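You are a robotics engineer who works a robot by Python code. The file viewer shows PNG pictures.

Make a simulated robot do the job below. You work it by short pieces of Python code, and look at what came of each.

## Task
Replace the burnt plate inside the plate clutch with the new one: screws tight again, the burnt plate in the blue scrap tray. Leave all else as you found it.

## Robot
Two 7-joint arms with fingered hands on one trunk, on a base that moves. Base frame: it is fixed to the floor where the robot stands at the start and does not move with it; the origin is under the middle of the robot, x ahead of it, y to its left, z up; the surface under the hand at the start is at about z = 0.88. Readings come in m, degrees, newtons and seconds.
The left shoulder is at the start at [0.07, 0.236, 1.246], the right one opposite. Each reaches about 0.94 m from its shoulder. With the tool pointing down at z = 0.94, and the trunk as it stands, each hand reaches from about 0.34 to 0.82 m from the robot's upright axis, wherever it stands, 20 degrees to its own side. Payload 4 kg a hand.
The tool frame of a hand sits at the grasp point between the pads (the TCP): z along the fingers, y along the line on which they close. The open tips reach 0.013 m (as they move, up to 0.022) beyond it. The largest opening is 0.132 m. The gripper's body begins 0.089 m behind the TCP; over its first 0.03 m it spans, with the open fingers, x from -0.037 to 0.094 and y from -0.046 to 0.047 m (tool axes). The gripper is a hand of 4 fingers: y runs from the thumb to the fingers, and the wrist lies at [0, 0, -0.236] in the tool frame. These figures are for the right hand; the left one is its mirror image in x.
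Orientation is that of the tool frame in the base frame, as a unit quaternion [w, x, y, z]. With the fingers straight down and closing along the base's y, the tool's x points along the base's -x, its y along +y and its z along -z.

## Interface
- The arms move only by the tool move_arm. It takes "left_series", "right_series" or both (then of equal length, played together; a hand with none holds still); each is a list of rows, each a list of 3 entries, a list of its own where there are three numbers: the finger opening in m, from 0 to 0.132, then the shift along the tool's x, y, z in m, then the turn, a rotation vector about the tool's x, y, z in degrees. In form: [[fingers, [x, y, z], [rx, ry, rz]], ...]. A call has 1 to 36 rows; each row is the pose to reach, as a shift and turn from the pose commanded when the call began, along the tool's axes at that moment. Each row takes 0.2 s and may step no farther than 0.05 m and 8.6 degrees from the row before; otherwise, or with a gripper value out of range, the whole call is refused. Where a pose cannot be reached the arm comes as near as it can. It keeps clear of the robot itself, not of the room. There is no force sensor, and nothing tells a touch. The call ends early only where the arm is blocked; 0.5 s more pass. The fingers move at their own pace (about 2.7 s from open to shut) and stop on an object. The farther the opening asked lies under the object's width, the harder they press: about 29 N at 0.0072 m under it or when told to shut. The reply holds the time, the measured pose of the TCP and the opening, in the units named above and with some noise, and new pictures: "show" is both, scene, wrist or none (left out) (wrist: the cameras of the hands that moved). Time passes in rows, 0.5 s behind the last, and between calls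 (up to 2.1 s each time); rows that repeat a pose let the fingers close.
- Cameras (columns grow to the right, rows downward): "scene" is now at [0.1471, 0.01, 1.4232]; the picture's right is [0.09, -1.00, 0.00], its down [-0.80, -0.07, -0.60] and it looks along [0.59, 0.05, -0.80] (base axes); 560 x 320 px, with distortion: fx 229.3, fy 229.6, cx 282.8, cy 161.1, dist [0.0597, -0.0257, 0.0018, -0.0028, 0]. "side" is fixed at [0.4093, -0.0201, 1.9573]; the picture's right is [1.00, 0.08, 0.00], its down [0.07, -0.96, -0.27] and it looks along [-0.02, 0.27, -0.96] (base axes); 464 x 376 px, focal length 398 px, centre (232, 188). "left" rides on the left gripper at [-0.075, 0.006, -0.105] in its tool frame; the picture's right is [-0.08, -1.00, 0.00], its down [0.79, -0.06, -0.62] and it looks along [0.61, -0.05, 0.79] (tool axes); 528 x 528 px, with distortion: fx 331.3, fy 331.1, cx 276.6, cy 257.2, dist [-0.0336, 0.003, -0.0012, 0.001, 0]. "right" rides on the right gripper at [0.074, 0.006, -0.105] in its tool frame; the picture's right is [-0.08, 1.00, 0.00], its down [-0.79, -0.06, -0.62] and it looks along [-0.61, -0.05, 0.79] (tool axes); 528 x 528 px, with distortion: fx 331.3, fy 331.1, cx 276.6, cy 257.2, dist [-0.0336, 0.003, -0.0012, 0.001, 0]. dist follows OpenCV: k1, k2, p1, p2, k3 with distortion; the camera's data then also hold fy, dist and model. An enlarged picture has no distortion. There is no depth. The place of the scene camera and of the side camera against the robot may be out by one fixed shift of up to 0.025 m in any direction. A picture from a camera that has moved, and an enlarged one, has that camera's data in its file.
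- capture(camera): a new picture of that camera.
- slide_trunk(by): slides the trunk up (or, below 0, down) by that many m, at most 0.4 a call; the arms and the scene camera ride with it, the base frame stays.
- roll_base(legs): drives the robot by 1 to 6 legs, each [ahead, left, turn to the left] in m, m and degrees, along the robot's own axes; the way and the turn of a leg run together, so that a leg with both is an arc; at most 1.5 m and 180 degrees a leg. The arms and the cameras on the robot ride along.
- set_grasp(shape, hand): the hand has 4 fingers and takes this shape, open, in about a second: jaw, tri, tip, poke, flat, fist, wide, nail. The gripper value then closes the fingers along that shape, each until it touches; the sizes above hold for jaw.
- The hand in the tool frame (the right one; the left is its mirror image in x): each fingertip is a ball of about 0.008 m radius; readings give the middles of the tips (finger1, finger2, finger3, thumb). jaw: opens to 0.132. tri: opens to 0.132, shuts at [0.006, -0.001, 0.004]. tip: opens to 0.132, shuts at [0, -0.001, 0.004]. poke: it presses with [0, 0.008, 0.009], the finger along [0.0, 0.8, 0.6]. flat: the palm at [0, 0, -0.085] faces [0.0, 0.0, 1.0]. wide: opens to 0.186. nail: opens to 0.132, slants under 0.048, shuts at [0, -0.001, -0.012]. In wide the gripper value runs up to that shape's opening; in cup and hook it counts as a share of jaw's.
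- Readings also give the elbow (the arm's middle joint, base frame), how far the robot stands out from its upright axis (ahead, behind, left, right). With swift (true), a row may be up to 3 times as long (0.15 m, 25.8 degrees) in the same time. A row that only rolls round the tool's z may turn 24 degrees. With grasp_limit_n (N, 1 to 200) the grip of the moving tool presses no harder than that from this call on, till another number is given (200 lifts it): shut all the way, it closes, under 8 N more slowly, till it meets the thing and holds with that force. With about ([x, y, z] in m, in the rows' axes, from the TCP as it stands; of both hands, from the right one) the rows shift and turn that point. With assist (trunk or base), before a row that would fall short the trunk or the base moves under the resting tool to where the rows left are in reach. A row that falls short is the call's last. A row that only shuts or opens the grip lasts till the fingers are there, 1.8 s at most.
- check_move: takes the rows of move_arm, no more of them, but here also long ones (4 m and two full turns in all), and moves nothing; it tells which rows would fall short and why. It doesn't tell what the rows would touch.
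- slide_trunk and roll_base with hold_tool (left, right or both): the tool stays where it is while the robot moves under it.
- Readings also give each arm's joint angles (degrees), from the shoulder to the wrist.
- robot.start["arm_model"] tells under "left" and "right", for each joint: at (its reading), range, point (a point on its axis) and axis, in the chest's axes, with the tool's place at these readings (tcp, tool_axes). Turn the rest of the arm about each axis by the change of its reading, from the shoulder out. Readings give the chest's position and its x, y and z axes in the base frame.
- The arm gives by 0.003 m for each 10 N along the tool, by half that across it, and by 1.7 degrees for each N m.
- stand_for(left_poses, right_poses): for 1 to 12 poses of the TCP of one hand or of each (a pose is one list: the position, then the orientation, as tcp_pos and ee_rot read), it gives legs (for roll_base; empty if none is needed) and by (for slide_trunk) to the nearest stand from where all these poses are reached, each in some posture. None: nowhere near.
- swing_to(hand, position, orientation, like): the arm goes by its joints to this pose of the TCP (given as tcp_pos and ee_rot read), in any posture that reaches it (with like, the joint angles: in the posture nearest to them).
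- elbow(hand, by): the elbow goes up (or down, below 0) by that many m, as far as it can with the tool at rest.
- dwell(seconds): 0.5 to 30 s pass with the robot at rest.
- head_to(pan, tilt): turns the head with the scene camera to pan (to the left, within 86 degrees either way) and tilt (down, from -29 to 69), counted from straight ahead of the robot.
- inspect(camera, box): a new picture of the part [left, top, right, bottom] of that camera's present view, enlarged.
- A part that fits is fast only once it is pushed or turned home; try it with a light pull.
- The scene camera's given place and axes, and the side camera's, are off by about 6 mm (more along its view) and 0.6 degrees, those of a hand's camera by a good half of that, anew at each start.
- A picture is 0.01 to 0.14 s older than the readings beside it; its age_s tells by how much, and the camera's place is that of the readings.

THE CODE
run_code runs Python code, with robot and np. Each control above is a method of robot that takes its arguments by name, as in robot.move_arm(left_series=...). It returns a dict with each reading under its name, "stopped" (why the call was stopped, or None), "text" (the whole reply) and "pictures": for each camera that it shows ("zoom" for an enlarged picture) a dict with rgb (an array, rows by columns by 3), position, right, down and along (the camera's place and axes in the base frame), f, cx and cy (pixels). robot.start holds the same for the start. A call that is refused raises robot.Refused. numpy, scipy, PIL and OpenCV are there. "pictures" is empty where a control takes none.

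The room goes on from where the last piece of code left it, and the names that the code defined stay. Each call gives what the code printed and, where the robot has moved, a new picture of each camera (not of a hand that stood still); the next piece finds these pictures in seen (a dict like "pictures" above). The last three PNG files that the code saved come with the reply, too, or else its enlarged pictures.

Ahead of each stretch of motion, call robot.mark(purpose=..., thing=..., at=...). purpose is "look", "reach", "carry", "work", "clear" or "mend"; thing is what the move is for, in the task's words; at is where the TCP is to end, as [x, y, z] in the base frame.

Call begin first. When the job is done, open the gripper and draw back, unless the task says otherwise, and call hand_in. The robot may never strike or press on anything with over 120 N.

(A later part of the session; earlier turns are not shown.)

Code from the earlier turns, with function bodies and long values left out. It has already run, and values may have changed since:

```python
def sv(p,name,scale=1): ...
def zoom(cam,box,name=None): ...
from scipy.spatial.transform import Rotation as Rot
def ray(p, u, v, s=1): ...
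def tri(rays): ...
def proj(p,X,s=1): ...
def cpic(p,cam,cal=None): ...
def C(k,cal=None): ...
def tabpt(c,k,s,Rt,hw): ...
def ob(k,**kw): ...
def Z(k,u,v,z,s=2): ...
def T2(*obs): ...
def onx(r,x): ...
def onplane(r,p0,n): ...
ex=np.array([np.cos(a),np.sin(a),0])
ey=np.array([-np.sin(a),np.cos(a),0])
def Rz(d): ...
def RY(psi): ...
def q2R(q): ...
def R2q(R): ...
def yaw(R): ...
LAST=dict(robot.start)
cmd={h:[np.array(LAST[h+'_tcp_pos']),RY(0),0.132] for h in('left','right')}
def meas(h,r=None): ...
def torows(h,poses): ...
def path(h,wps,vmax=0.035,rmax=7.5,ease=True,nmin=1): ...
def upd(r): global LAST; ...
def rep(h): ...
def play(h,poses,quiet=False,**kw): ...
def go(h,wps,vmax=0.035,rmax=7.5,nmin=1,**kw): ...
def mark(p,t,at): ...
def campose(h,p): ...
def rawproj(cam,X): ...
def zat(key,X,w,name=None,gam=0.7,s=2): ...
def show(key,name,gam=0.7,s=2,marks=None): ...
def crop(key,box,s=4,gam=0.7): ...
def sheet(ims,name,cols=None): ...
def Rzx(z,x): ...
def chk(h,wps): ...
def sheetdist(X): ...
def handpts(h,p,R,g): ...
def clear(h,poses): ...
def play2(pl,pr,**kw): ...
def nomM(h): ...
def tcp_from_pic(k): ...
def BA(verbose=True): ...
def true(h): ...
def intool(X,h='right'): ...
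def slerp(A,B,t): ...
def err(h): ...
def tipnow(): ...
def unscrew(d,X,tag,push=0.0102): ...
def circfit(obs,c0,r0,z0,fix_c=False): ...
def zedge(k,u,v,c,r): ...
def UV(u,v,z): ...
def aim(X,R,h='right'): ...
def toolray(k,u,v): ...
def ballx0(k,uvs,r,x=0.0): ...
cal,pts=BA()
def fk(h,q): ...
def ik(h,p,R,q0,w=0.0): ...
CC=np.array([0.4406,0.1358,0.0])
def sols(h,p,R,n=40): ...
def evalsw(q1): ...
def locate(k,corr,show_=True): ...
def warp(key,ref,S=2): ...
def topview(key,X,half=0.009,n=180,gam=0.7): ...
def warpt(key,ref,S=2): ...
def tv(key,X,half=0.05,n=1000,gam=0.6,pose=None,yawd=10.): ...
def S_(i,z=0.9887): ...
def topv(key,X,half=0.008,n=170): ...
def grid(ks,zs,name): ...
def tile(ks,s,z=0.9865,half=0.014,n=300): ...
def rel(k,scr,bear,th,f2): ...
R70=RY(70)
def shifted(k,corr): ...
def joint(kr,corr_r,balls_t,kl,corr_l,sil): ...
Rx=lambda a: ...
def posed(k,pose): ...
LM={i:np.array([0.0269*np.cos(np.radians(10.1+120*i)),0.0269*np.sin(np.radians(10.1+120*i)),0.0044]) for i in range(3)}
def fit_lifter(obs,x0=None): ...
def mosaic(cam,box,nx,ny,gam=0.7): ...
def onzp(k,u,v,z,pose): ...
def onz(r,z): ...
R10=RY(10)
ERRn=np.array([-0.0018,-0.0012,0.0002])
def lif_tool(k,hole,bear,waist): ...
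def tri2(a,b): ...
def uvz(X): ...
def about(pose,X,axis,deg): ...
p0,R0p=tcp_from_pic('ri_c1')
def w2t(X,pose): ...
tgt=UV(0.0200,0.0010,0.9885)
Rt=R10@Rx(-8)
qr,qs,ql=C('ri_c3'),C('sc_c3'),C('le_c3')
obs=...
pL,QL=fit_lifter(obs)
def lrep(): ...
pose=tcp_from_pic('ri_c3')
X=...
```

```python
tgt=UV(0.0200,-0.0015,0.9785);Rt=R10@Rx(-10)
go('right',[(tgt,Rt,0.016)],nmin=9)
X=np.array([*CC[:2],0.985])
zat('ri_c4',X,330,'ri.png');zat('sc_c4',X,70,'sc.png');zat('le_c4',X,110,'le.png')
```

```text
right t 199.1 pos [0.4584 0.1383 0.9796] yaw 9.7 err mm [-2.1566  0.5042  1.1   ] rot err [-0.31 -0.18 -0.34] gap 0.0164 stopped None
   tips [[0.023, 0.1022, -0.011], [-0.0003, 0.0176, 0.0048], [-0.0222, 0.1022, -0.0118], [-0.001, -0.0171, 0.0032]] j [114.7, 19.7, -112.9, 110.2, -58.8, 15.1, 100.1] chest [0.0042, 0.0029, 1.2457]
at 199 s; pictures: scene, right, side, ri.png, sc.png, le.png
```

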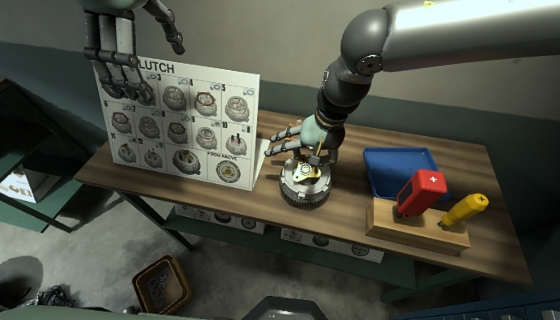

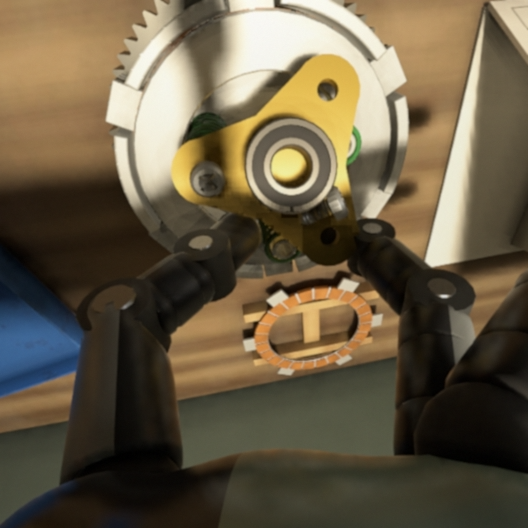

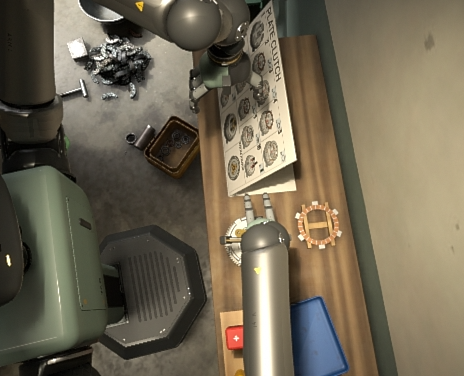

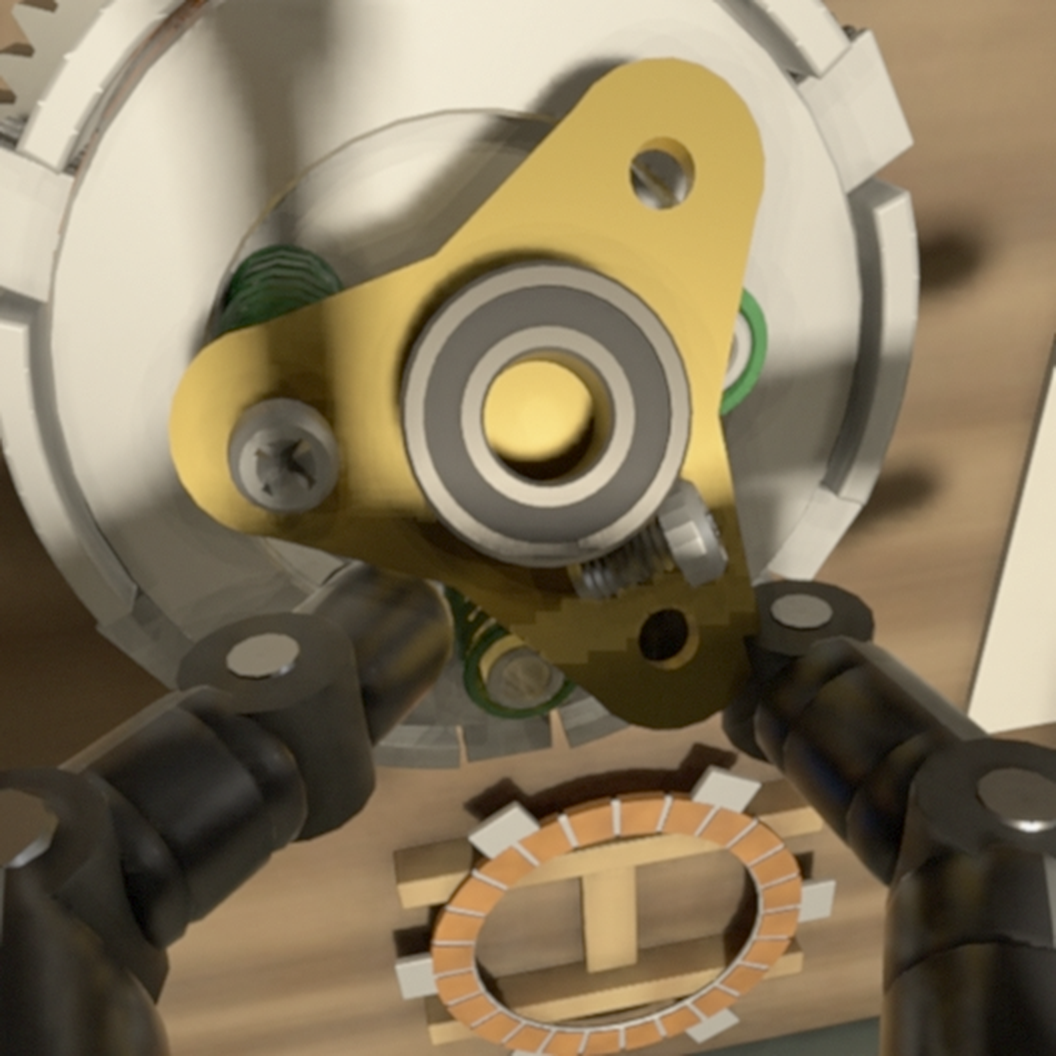

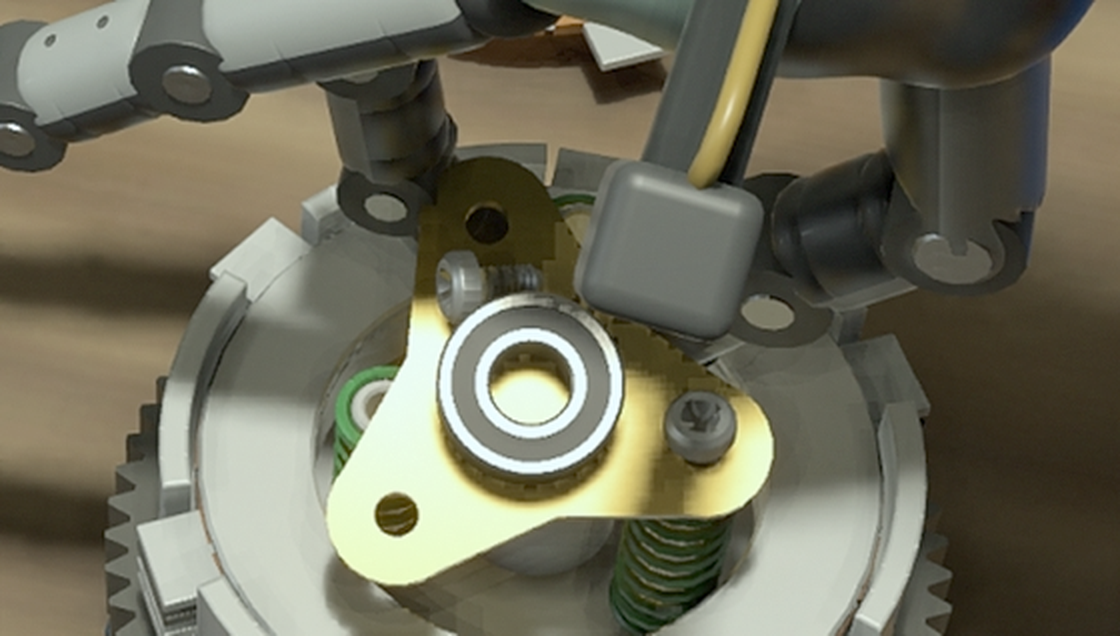

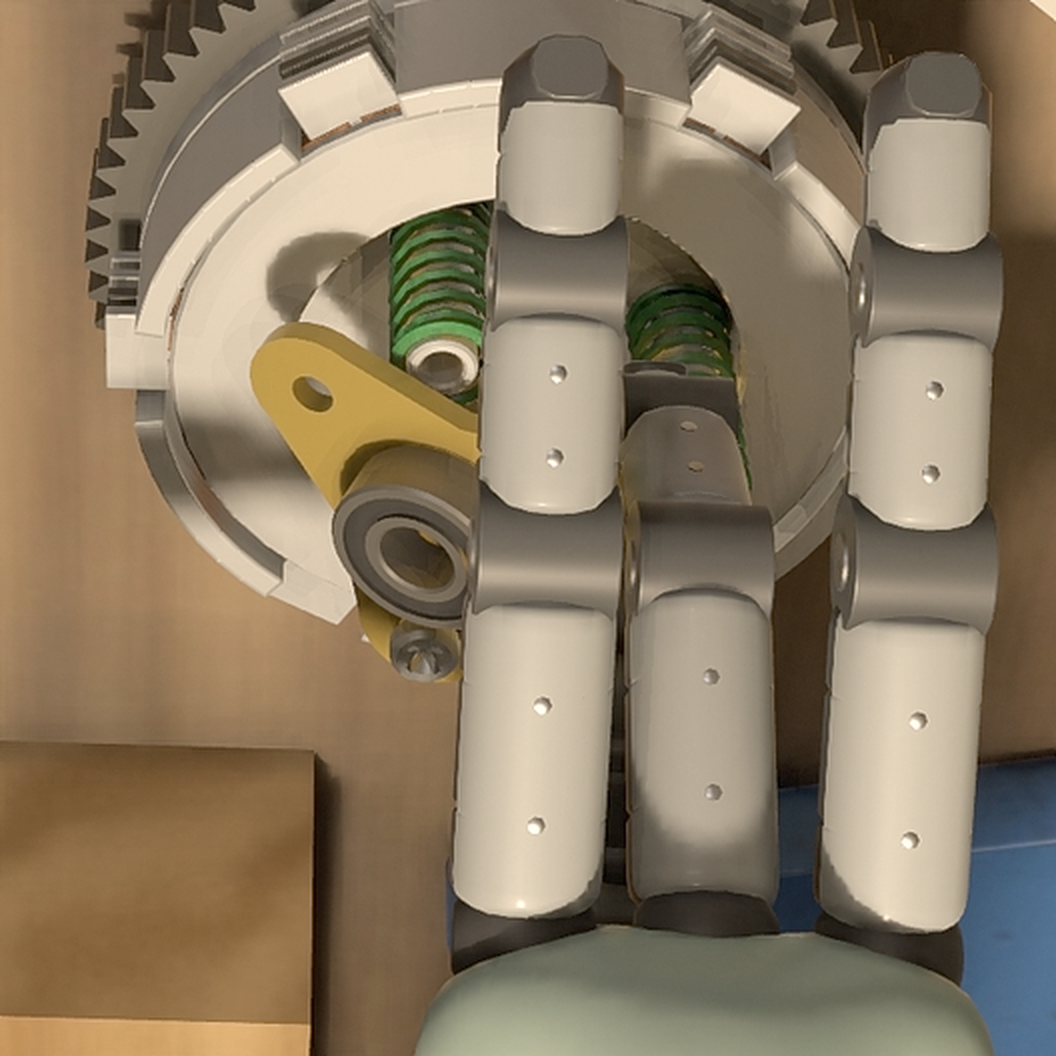

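```python
qr,qs,ql=C('ri_c4'),C('sc_c4'),C('le_c4')
obs=[(qr,'b',547,415,1),(qr,'h1',662,173,1),(qr,'h0',669,638,1),(qs,'b',531,389,1),(qs,'h1',396,514,1),(qs,'h0',487,222,1),(ql,'h1',313,393,1),(ql,'b',414,559,1)]
pL,QL=fit_lifter(obs)
lrep()
print('S2 head',*[ (uvz(X),e) for X,e in [tri2(ray(ql,424,661,2),ray(qs,700,414,2))]])
pose=tcp_from_pic('ri_c4');print(uvz(pose[0]))
for t in LAST['right_fingertips']: print(uvz(pose[0]+pose[1]@np.array(t)))
for n,X in [('h0',LM['h0']),('lobe tip',LM['h0']*36.9/26.9),('centre',np.zeros(3))]: print(n,np.round(w2t(pL+QL@X,pose)*1000,1))
print(proj(qr,S_(0,0.9753),2),proj(ql,S_(1,0.9753),2))
```

```text
res [ -0.7  -6.   -0.3  -6.    1.   -4.9   4.9 -11.7   5.9  -7.2   4.9  -6.5   1.   -4.8   0.8  -4.4]
[-12.7   1.9 984. ] [  2.3335 -26.5484  24.8449] tilt 26.43790346078671 normal uv -0.4412419701294434 -0.05944045219823202
h0 [  9.   13.  995.5]
h1 [-32.8  17.4 975.2]
h2 [-14.3 -24.9 981.5]
b [-17.1   1.3 993. ]
S2 head (array([-14.7, -23.7, 989.7]), 0.77)
[ 17.8  -2.4 979.2]
[  -4.7   96.6 1007.1]
[ 18.2  15.8 977.4]
[  40.5   96.3 1008. ]
[ 18.8 -18.7 973.1]
h0 [  8.9  17.9 -13.5]
lobe tip [  0.8  22.8 -17. ]
centre [30.5  4.9 -4.2]
[528.2096 677.0734] [446.4139 363.6385]
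at 199 s; pictures: none, as the robot has not moved
```

```python
p0_,R0_,g0_=cmd['right']
tgt=UV(0.0205,-0.001,0.9725)
rows=[]
for i in range(1,11):
    t=i/10;tz=min(1,t*1.5)
    rows.append((p0_+(tgt-p0_)*tz,R10@Rx(-10*(1-t)),0.016+0.0031*i))
play('right',rows)
X=np.array([*CC[:2],0.98])
zat('ri_c5',X,330,'ri.png');zat('sc_c5',X,70,'sc.png');zat('le_c5',X,110,'le.png')
```

```text
right t 201.5 pos [0.4584 0.1384 0.9747] yaw 10.0 err mm [-2.5622  0.025   2.2   ] rot err [ 0.03 -0.34 -0.02] gap 0.045 stopped None
   tips [[0.023, 0.1022, -0.011], [0.0003, 0.0307, 0.0055], [-0.0222, 0.1022, -0.0118], [-0.0005, -0.032, 0.0041]] j [116.4, 10.2, -115.2, 103.9, -64.3, 20.1, 100.7] chest [0.0039, 0.0029, 1.2454]
at 202 s; pictures: scene, right, side, ri.png, sc.png, le.png
```

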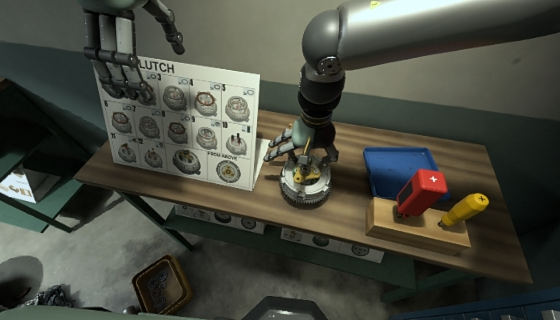

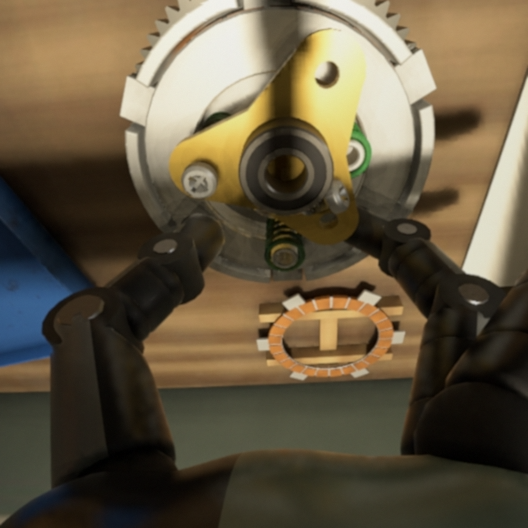

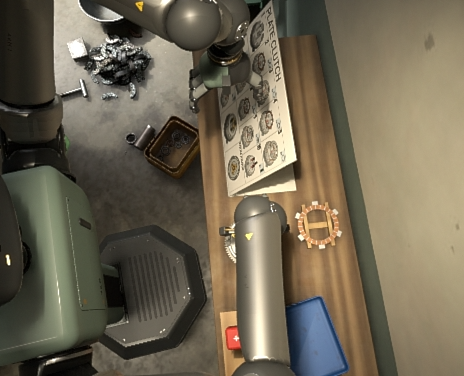

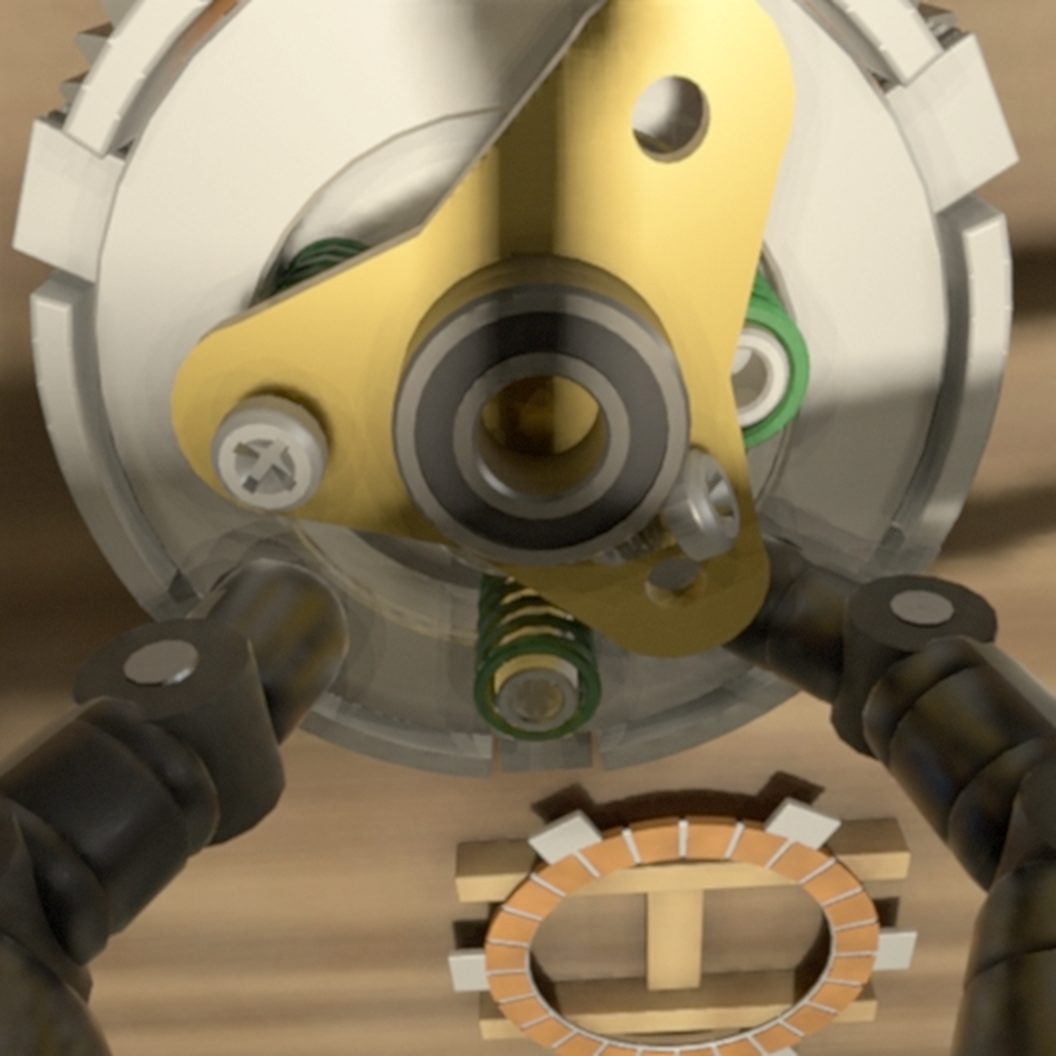

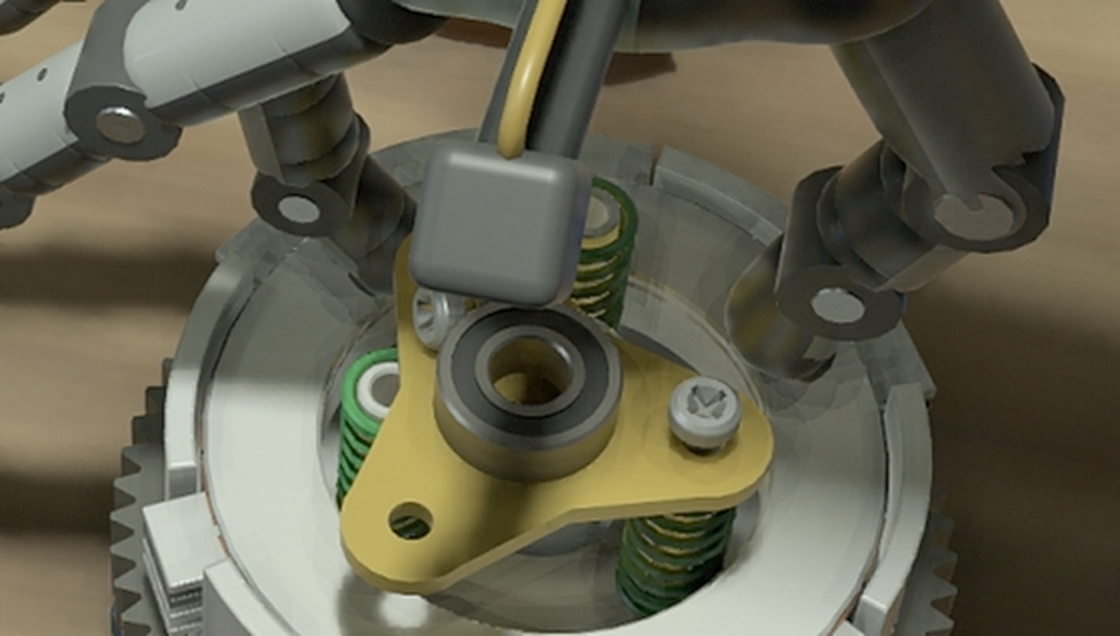

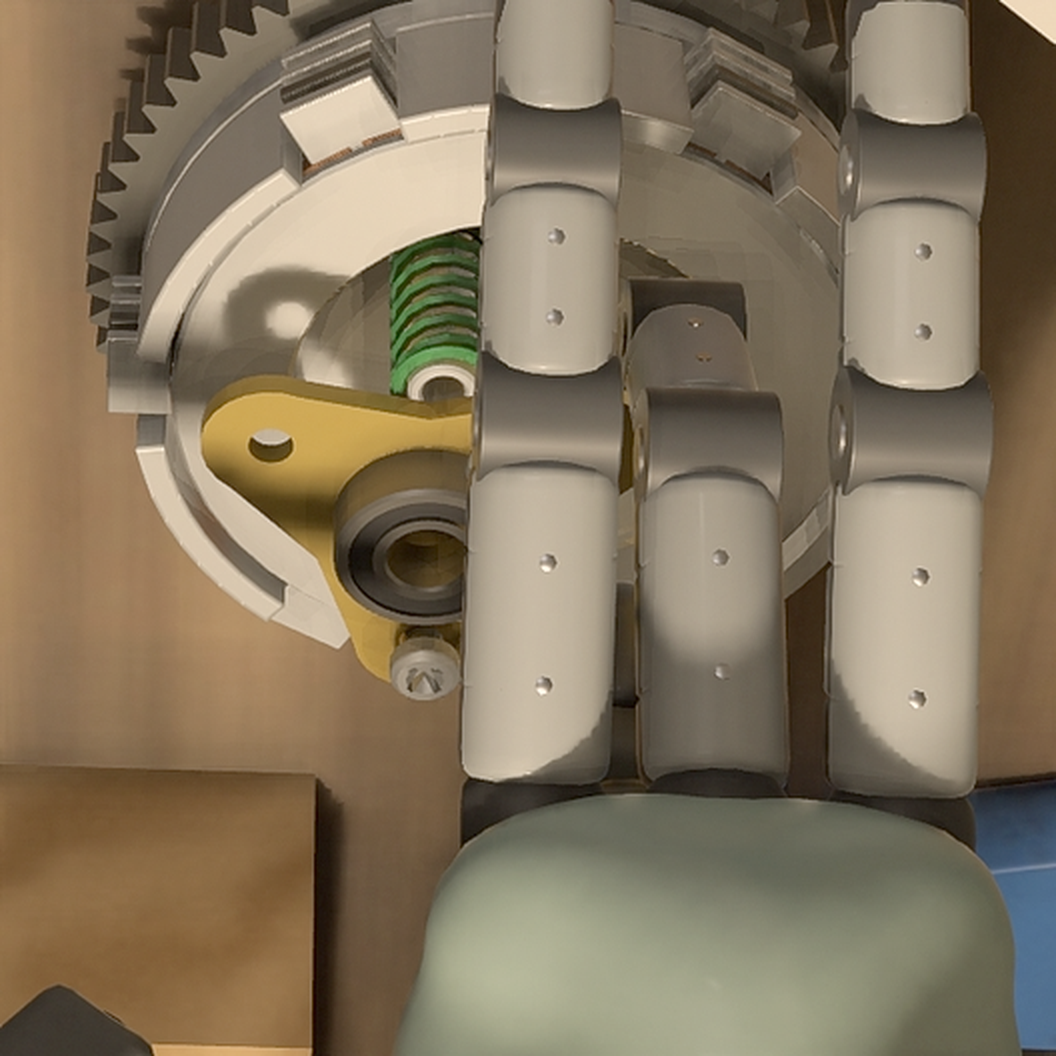

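```python
qr,qs,ql=C('ri_c5'),C('sc_c5'),C('le_c5')
pose=locate('ri_c5',[(S_(0,0.9753),537,695),(S_(1,0.9753),748,374)])
qr=posed('ri_c5',pose)
obs=[(qr,'b',541,429,1),(qr,'h1',671,118,1),(qr,'h0',675,582,1),(qs,'b',531,371,1),(qs,'h1',411,521,1),(ql,'h1',271,445,1),(ql,'b',423,559,1)]
pL,QL=fit_lifter(obs)
lrep()
print('S2 head',*[ (uvz(X),e) for X,e in [tri2(ray(ql,425,681,2),ray(qs,706,403,2)),tri2(ray(qr,265,464,2),ray(qs,706,403,2))]])
print('S0 head',*[ (uvz(X),e) for X,e in [tri2(ray(qr,716,503,2),ray(qs,428,318,2))]])
print(uvz(pose[0]))
for t in LAST['right_fingertips']: print(uvz(pose[0]+pose[1]@np.array(t)))
zat('ri_c6',pL+QL@LM['h0']*0.8+np.array([0,0,0.2]),130,'ri.png')
zat('ri_c6',pL+QL@LM['h0'],130,'ri.png')
```

```text
locate: shift mm [ 1.5521  0.7198 -1.2622] yaw 0.91 res [ 0.6  0.3 -0.4 -0.2]
res [ -0.3  -3.1   1.9 -11.4  -0.7   1.5   5.4  -8.9   8.1  -7.2   4.8  -7.    5.5  -1.2]
[-14.7   1.8 979.3] [-0.9978 -2.7398 31.8271] tilt 2.878438971423384 normal uv -0.04870544480722297 0.01222855388988981
h0 [  8.1  16.  980.3]
h1 [-38.4  14.4 978. ]
h2 [-13.9 -25.1 979.7]
b [-15.2   1.9 989.3]
S2 head (array([-14.8, -24.2, 988.3]), 0.94) (array([-11.7, -24.6, 984.2]), 1.24)
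S0 head (array([  4.6,  21.7, 967.7]), 0.78)
[ 19.3  -1.7 972.6]
[ -5.3 100.1 983.5]
[ 18.6  29.  967.1]
[ 39.9 100.8 984.6]
[ 20.4 -33.7 968.5]
at 202 s; pictures: ri.png
```

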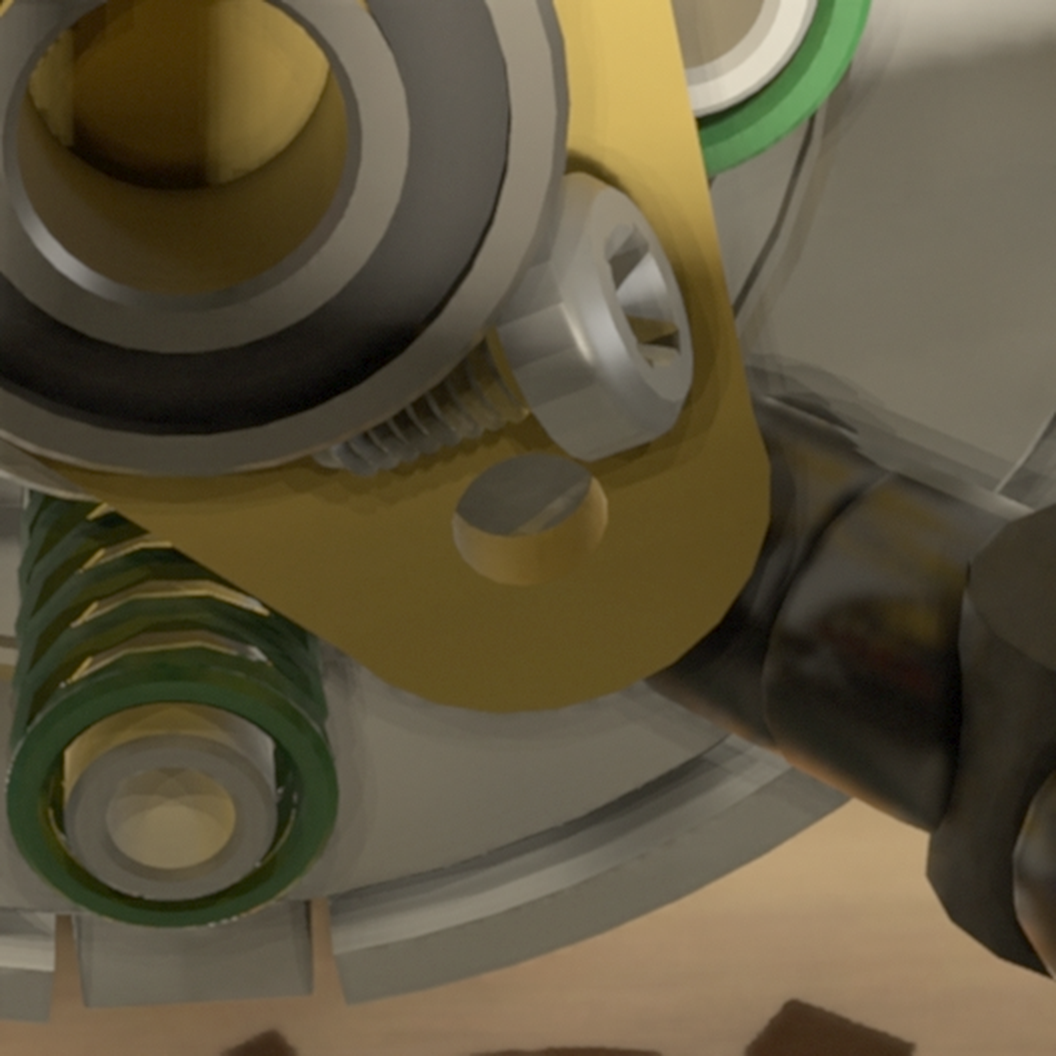

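```python
print(ERRn, uvz(CC+ERRn))
def fing(pose,gap,which='f'):
    return pose[0]+pose[1]@(np.array([0,gap/2+0.0075,0.005]) if which=='f' else np.array([0,-gap/2-0.0095,0.004]))
def tcp_for(X,R,gap,which='f'):
    return X-R@(np.array([0,gap/2+0.0075,0.005]) if which=='f' else np.array([0,-gap/2-0.0095,0.004]))
def notch_ball(yaw,d=0.0267,z=0.9775):
    s2=np.array([-0.0134,-0.0233]);b=np.array([-d,0])-s2;a=np.radians(yaw)
    q=s2+np.array([b[0]*np.cos(a)-b[1]*np.sin(a),b[0]*np.sin(a)+b[1]*np.cos(a)]);return UV(q[0],q[1],z)
g=0.05
pre=tcp_for(notch_ball(31,0.0267+0.007),R70,g)-ERRn
print(uvz(pre),uvz(fing((pre,R70),g)),uvz(fing((pre,R70),g,'t')))
chk('right',[(pre,R70,g)])
mark('mend','lifter plate: nudge it back over the posts',pre)
p0_=cmd['right'][0]
play('right',[(p0_+0.002*ex+[0,0,0.001],R10,0.052),(p0_+0.004*ex+[0,0,0.003],R10,0.058),(p0_+0.005*ex+[0,0,0.008],R10,0.062)]+
 path.__call__('right',[],) if False else [(p0_+0.002*ex+[0,0,0.001],R10,0.052),(p0_+0.004*ex+[0,0,0.003],R10,0.058),(p0_+0.005*ex+[0,0,0.008],R10,0.062),(p0_+0.005*ex+[0,0,0.018],R10,0.062),(p0_+0.004*ex+[0,0,0.030],R10,0.062)]
 +[(p0_+0.004*ex+(pre-p0_-0.004*ex)*[t,t,0]+[0,0,0.030+0.008*np.sin(np.pi*t)],RY(10+60*t),0.062+(g-0.062)*t) for t in (0.1,0.23,0.36,0.49,0.62,0.75,0.88,1.0)]
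 +[(pre+[0,0,dz],R70,g) for dz in (0.012,0.005,0.0)])
X=np.array([*CC[:2],0.98])
zat('ri_c7',X,330,'ri.png');zat('sc_c7',X,70,'sc.png');zat('le_c7',X,110,'le.png')
```

```text
[-0.0018 -0.0012  0.0002] [-2.  -0.9  0.2]
[-12.7 -29.2 982.3] [-40.8 -12.9 977.3] [ 17.2 -46.4 978.3]
every row is in reach
right fingertips at the last pose, as now bent (base frame): [[0.328, 0.118, 0.995], [0.402, 0.116, 0.977], [0.344, 0.162, 0.995], [0.462, 0.094, 0.979]]
right t 205.1 pos [0.4313 0.1055 0.983 ] yaw 69.8 err mm [-1.8828  0.6218  0.7   ] rot err [-0.09 -0.07 -0.2 ] gap 0.0499 stopped None
   tips [[0.0233, 0.101, -0.0109], [0.0001, 0.033, 0.0059], [-0.0227, 0.0992, -0.0085], [-0.0003, -0.0343, 0.004]] j [123.3, 12.7, -119.5, 114.4, -57.7, 21.1, 47.7] chest [0.0031, 0.001, 1.2449]
at 205 s; pictures: scene, right, side, ri.png, sc.png, le.png
```

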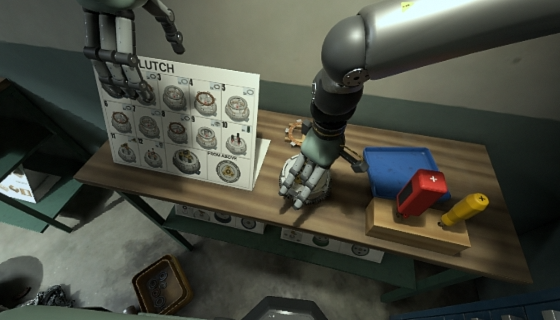

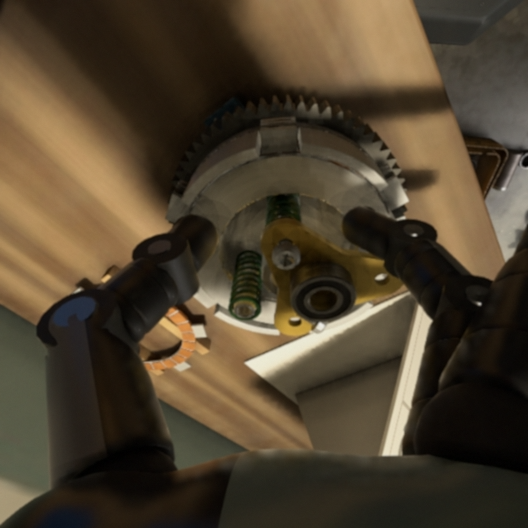

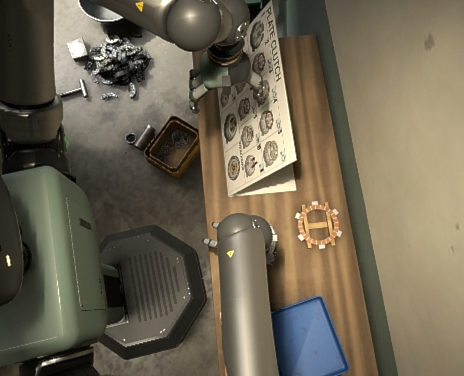

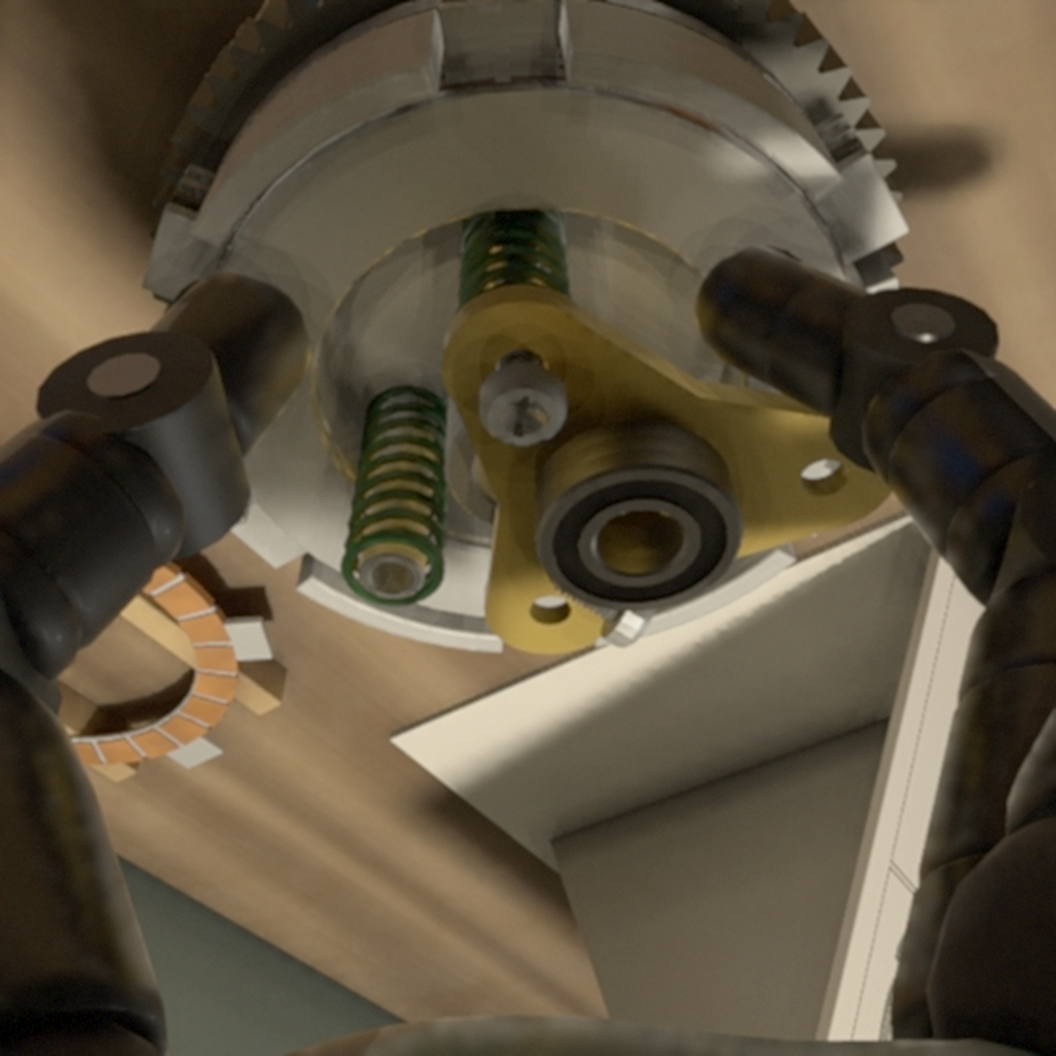

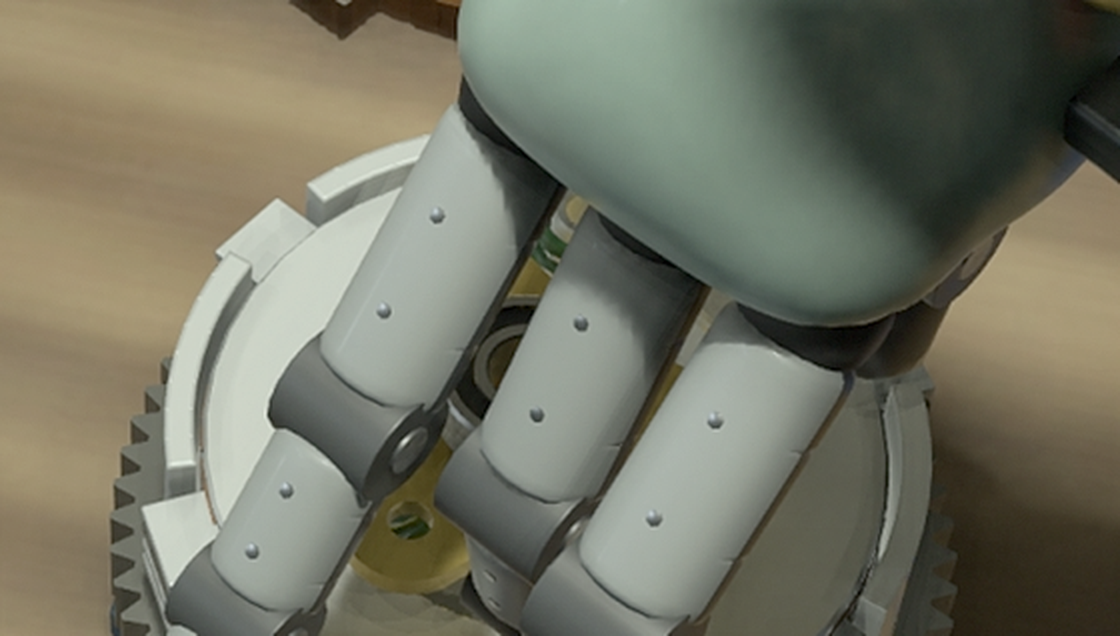

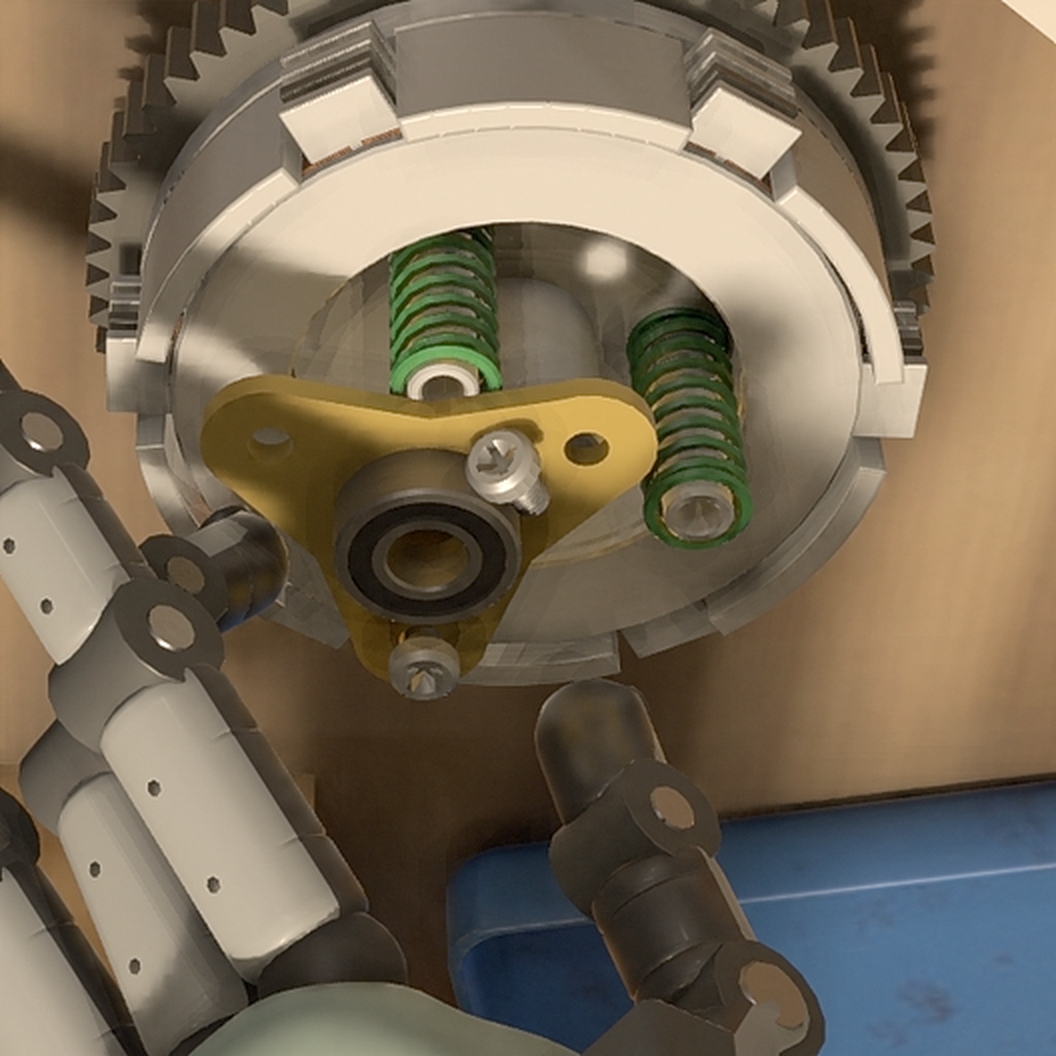

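```python
pose=locate('ri_c7',[(S_(0,0.9753),392,576),(S_(2,0.9887),522,413)])
print(uvz(pose[0]),uvz(cmd['right'][0]),uvz(fing(pose,g)))
qr=posed('ri_c7',pose)
for n,(u,v) in dict(h0=(550,609),h1=(822,476),notch=(700,398)).items(): print(n,uvz(onz(ray(qr,u,v,2),0.9793)))
```

```text
locate: shift mm [ 1.5222  1.9193 -2.7301] yaw -0.81 res [-0.4 -0.7  0.3  0.6]
[-13.5 -27.6 979.4] [-12.7 -29.2 982.3] [-41.3 -10.8 974.4]
h0 [  8.7  16.8 979.3]
h1 [-36.9  15.6 979.3]
notch [-29.6  -6.  979.3]
at 205 s; pictures: none, as the robot has not moved
```

```python
for k in sorted(pts):
    if k.startswith('T'): print(k,uvz(pts[k]),np.round(proj(C('ri_c7'),pts[k],2)))
```

```text
T0m [ 64.8  -7.3 947.1] [217. 518.]
T0p [ 64.7   7.9 947.1] [272. 564.]
T1m [ 38.7  52.5 947.1] [508. 638.]
T1p [ 25.5  60.  947.1] [581. 634.]
T2m [-26.1  59.8 947.1] [811. 533.]
T2p [-39.2  52.1 947.1] [860. 479.]
T3m [-64.8   7.3 947.1] [904. 227.]
T3p [-64.7  -7.9 947.1] [865. 150.]
T4m [-38.7 -52.4 947.1] [548.  -7.]
T4p [-25.5 -60.  947.1] [434.   3.]
T5m [ 26.1 -59.7 947.1] [160. 204.]
T5p [ 39.2 -52.1 947.1] [137. 283.]
at 205 s; pictures: none, as the robot has not moved
```

```python
pose=locate('ri_c7',[(S_(0,0.9753),392,576),(S_(2,0.9887),522,413),(pts['T3m'],906,230),(pts['T3p'],873,160),(pts['T5m'],170,207),(pts['T5p'],145,287)])
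print(uvz(pose[0]),uvz(cmd['right'][0]),uvz(fing(pose,g)))
E=pose[0]-cmd['right'][0];print('err',uvz(CC+E))
qr=posed('ri_c7',pose)
for n,(u,v) in dict(h0=(550,609),h1=(822,476),notch=(700,398)).items(): print(n,uvz(onz(ray(qr,u,v,2),0.9793)))
```

```text
locate: shift mm [ 0.5219 -1.3345  0.6707] yaw 0.23 res [-0.1 -3.3  2.3  5.4  1.7  2.4 -3.6 -4.3 -0.7  0.2  0.  -1.6]
[-15.  -30.6 982.8] [-12.7 -29.2 982.3] [-43.1 -14.3 977.8]
err [-2.3 -1.5  0.5]
h0 [  8.3  17.5 979.3]
h1 [-38.7  15.4 979.3]
notch [-30.8  -6.7 979.3]
at 205 s; pictures: none, as the robot has not moved
```

```python
E=(-0.0022*ex-0.0012*ey+np.array([0,0,0.0004]))
rows=[(tcp_for(notch_ball(32,0.0267+0.003),R70,g)-E,R70,g)]
for y in np.linspace(32,1,11): rows.append((tcp_for(notch_ball(y,0.0268),R70,g)-E,R70,g))
rows+= [rows[-1]]
S2P=S_(2,0.9868+0.0045)   # TCP so that the ball centres are at z=0.9868
back=tcp_for(notch_ball(1,0.0267+0.005),R70,g)-E
rows+=[(back,R70,g),(back+(S2P-E-back)*0.5+[0,0,0.002],R70,0.04),(S2P-E+[0,0,0.002],R70,0.032)]
print([uvz(r[0]) for r in rows[-4:]])
play('right',rows)
zat('ri_c8',X,330,'ri.png');zat('le_c8',X,110,'le.png')
```

```text
[array([  3.1, -15.3, 982.1]), array([ -1.8, -15.4, 982.1]), array([ -6.5, -18.7, 988.5]), array([-11.2, -22.1, 992.9])]
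right t 208.8 pos [0.4327 0.1129 0.9929] yaw 69.8 err mm [-0.702  0.83   0.   ] rot err [-0.09 -0.07 -0.2 ] gap 0.0337 stopped None
   tips [[0.0232, 0.1001, -0.009], [0.0006, 0.0252, 0.0051], [-0.0227, 0.0992, -0.0085], [-0.0001, -0.0268, 0.0036]] j [124.4, 12.0, -119.0, 113.3, -57.8, 22.8, 47.7] chest [0.0038, 0.0022, 1.2455]
at 209 s; pictures: scene, right, side, ri.png, le.png
```

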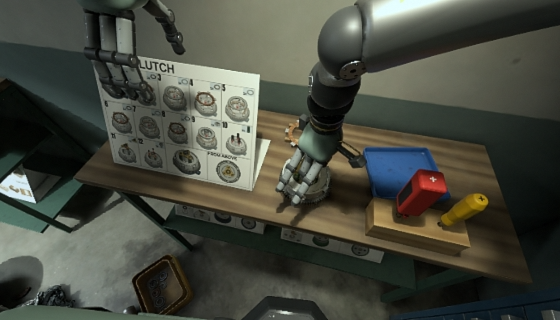

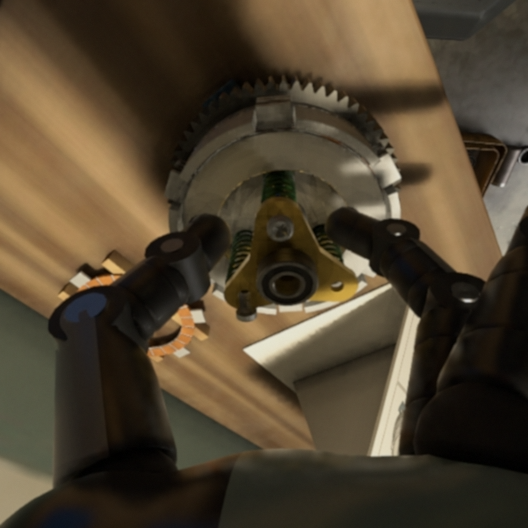

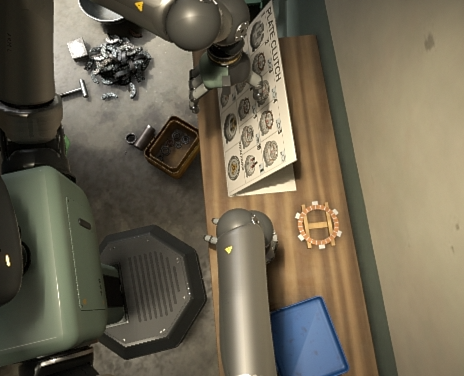

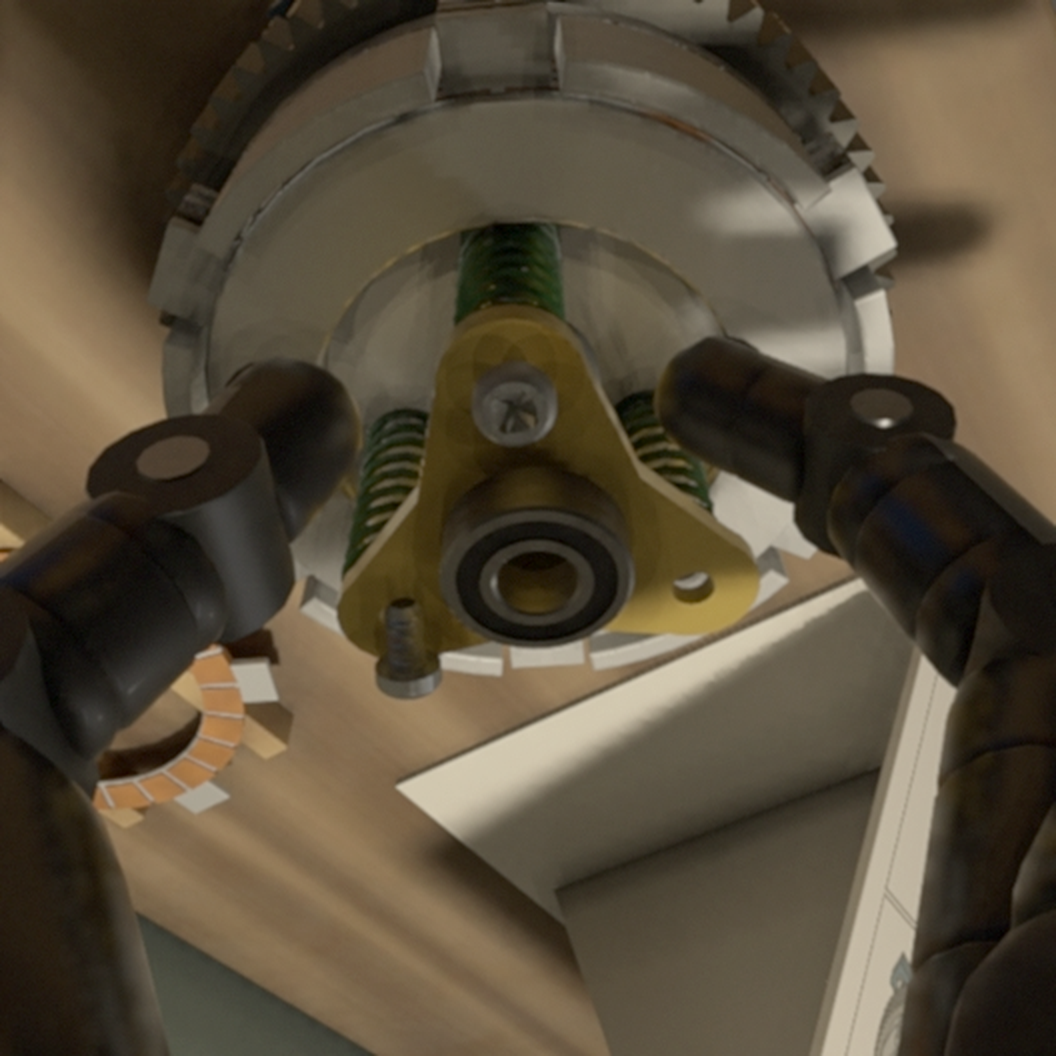

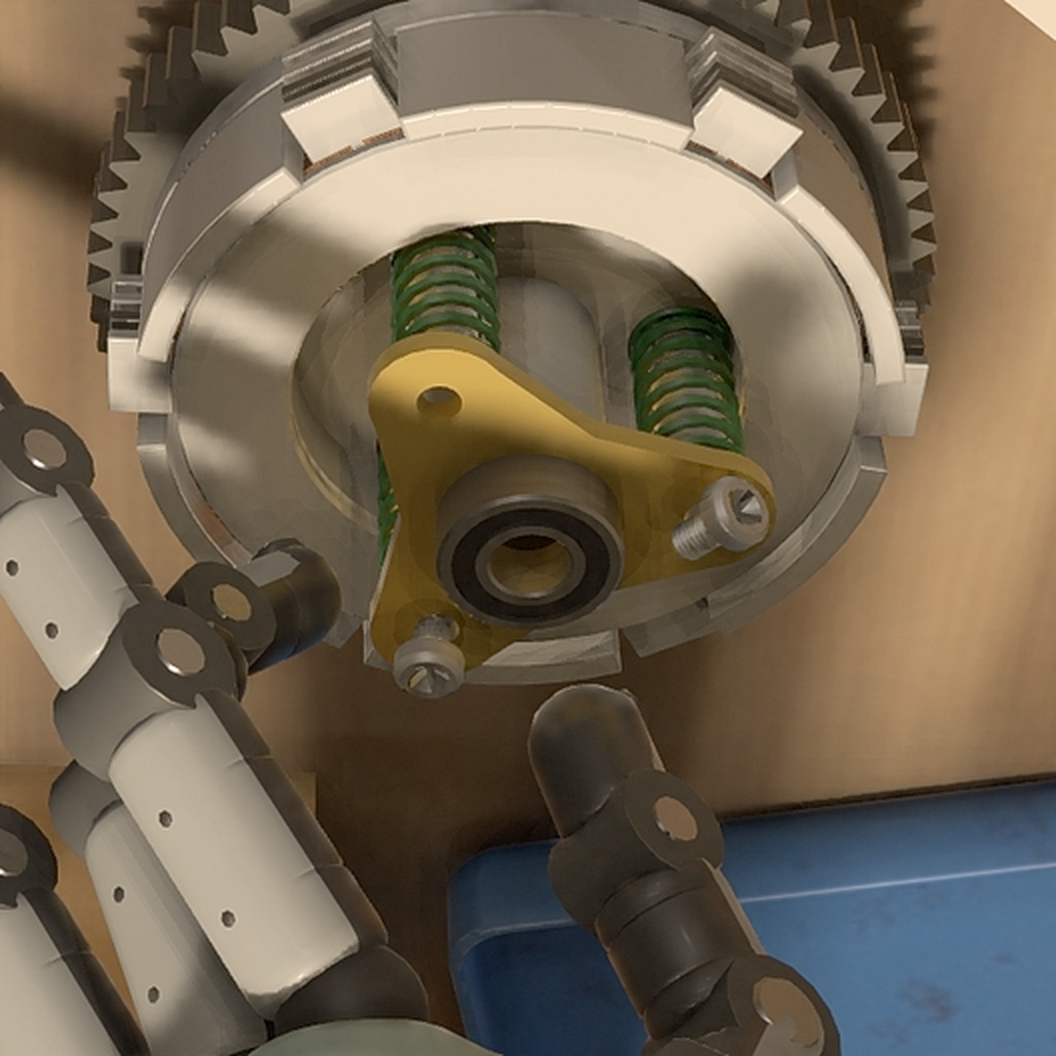

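```python
X0=S_(0,0.983)
zat('ri_c9',X0,80,'ri.png');zat('le_c9',X0,40,'le.png');zat('sc_c9',X0,40,'sc.png')
```

```text
at 209 s; pictures: ri.png, le.png, sc.png
```

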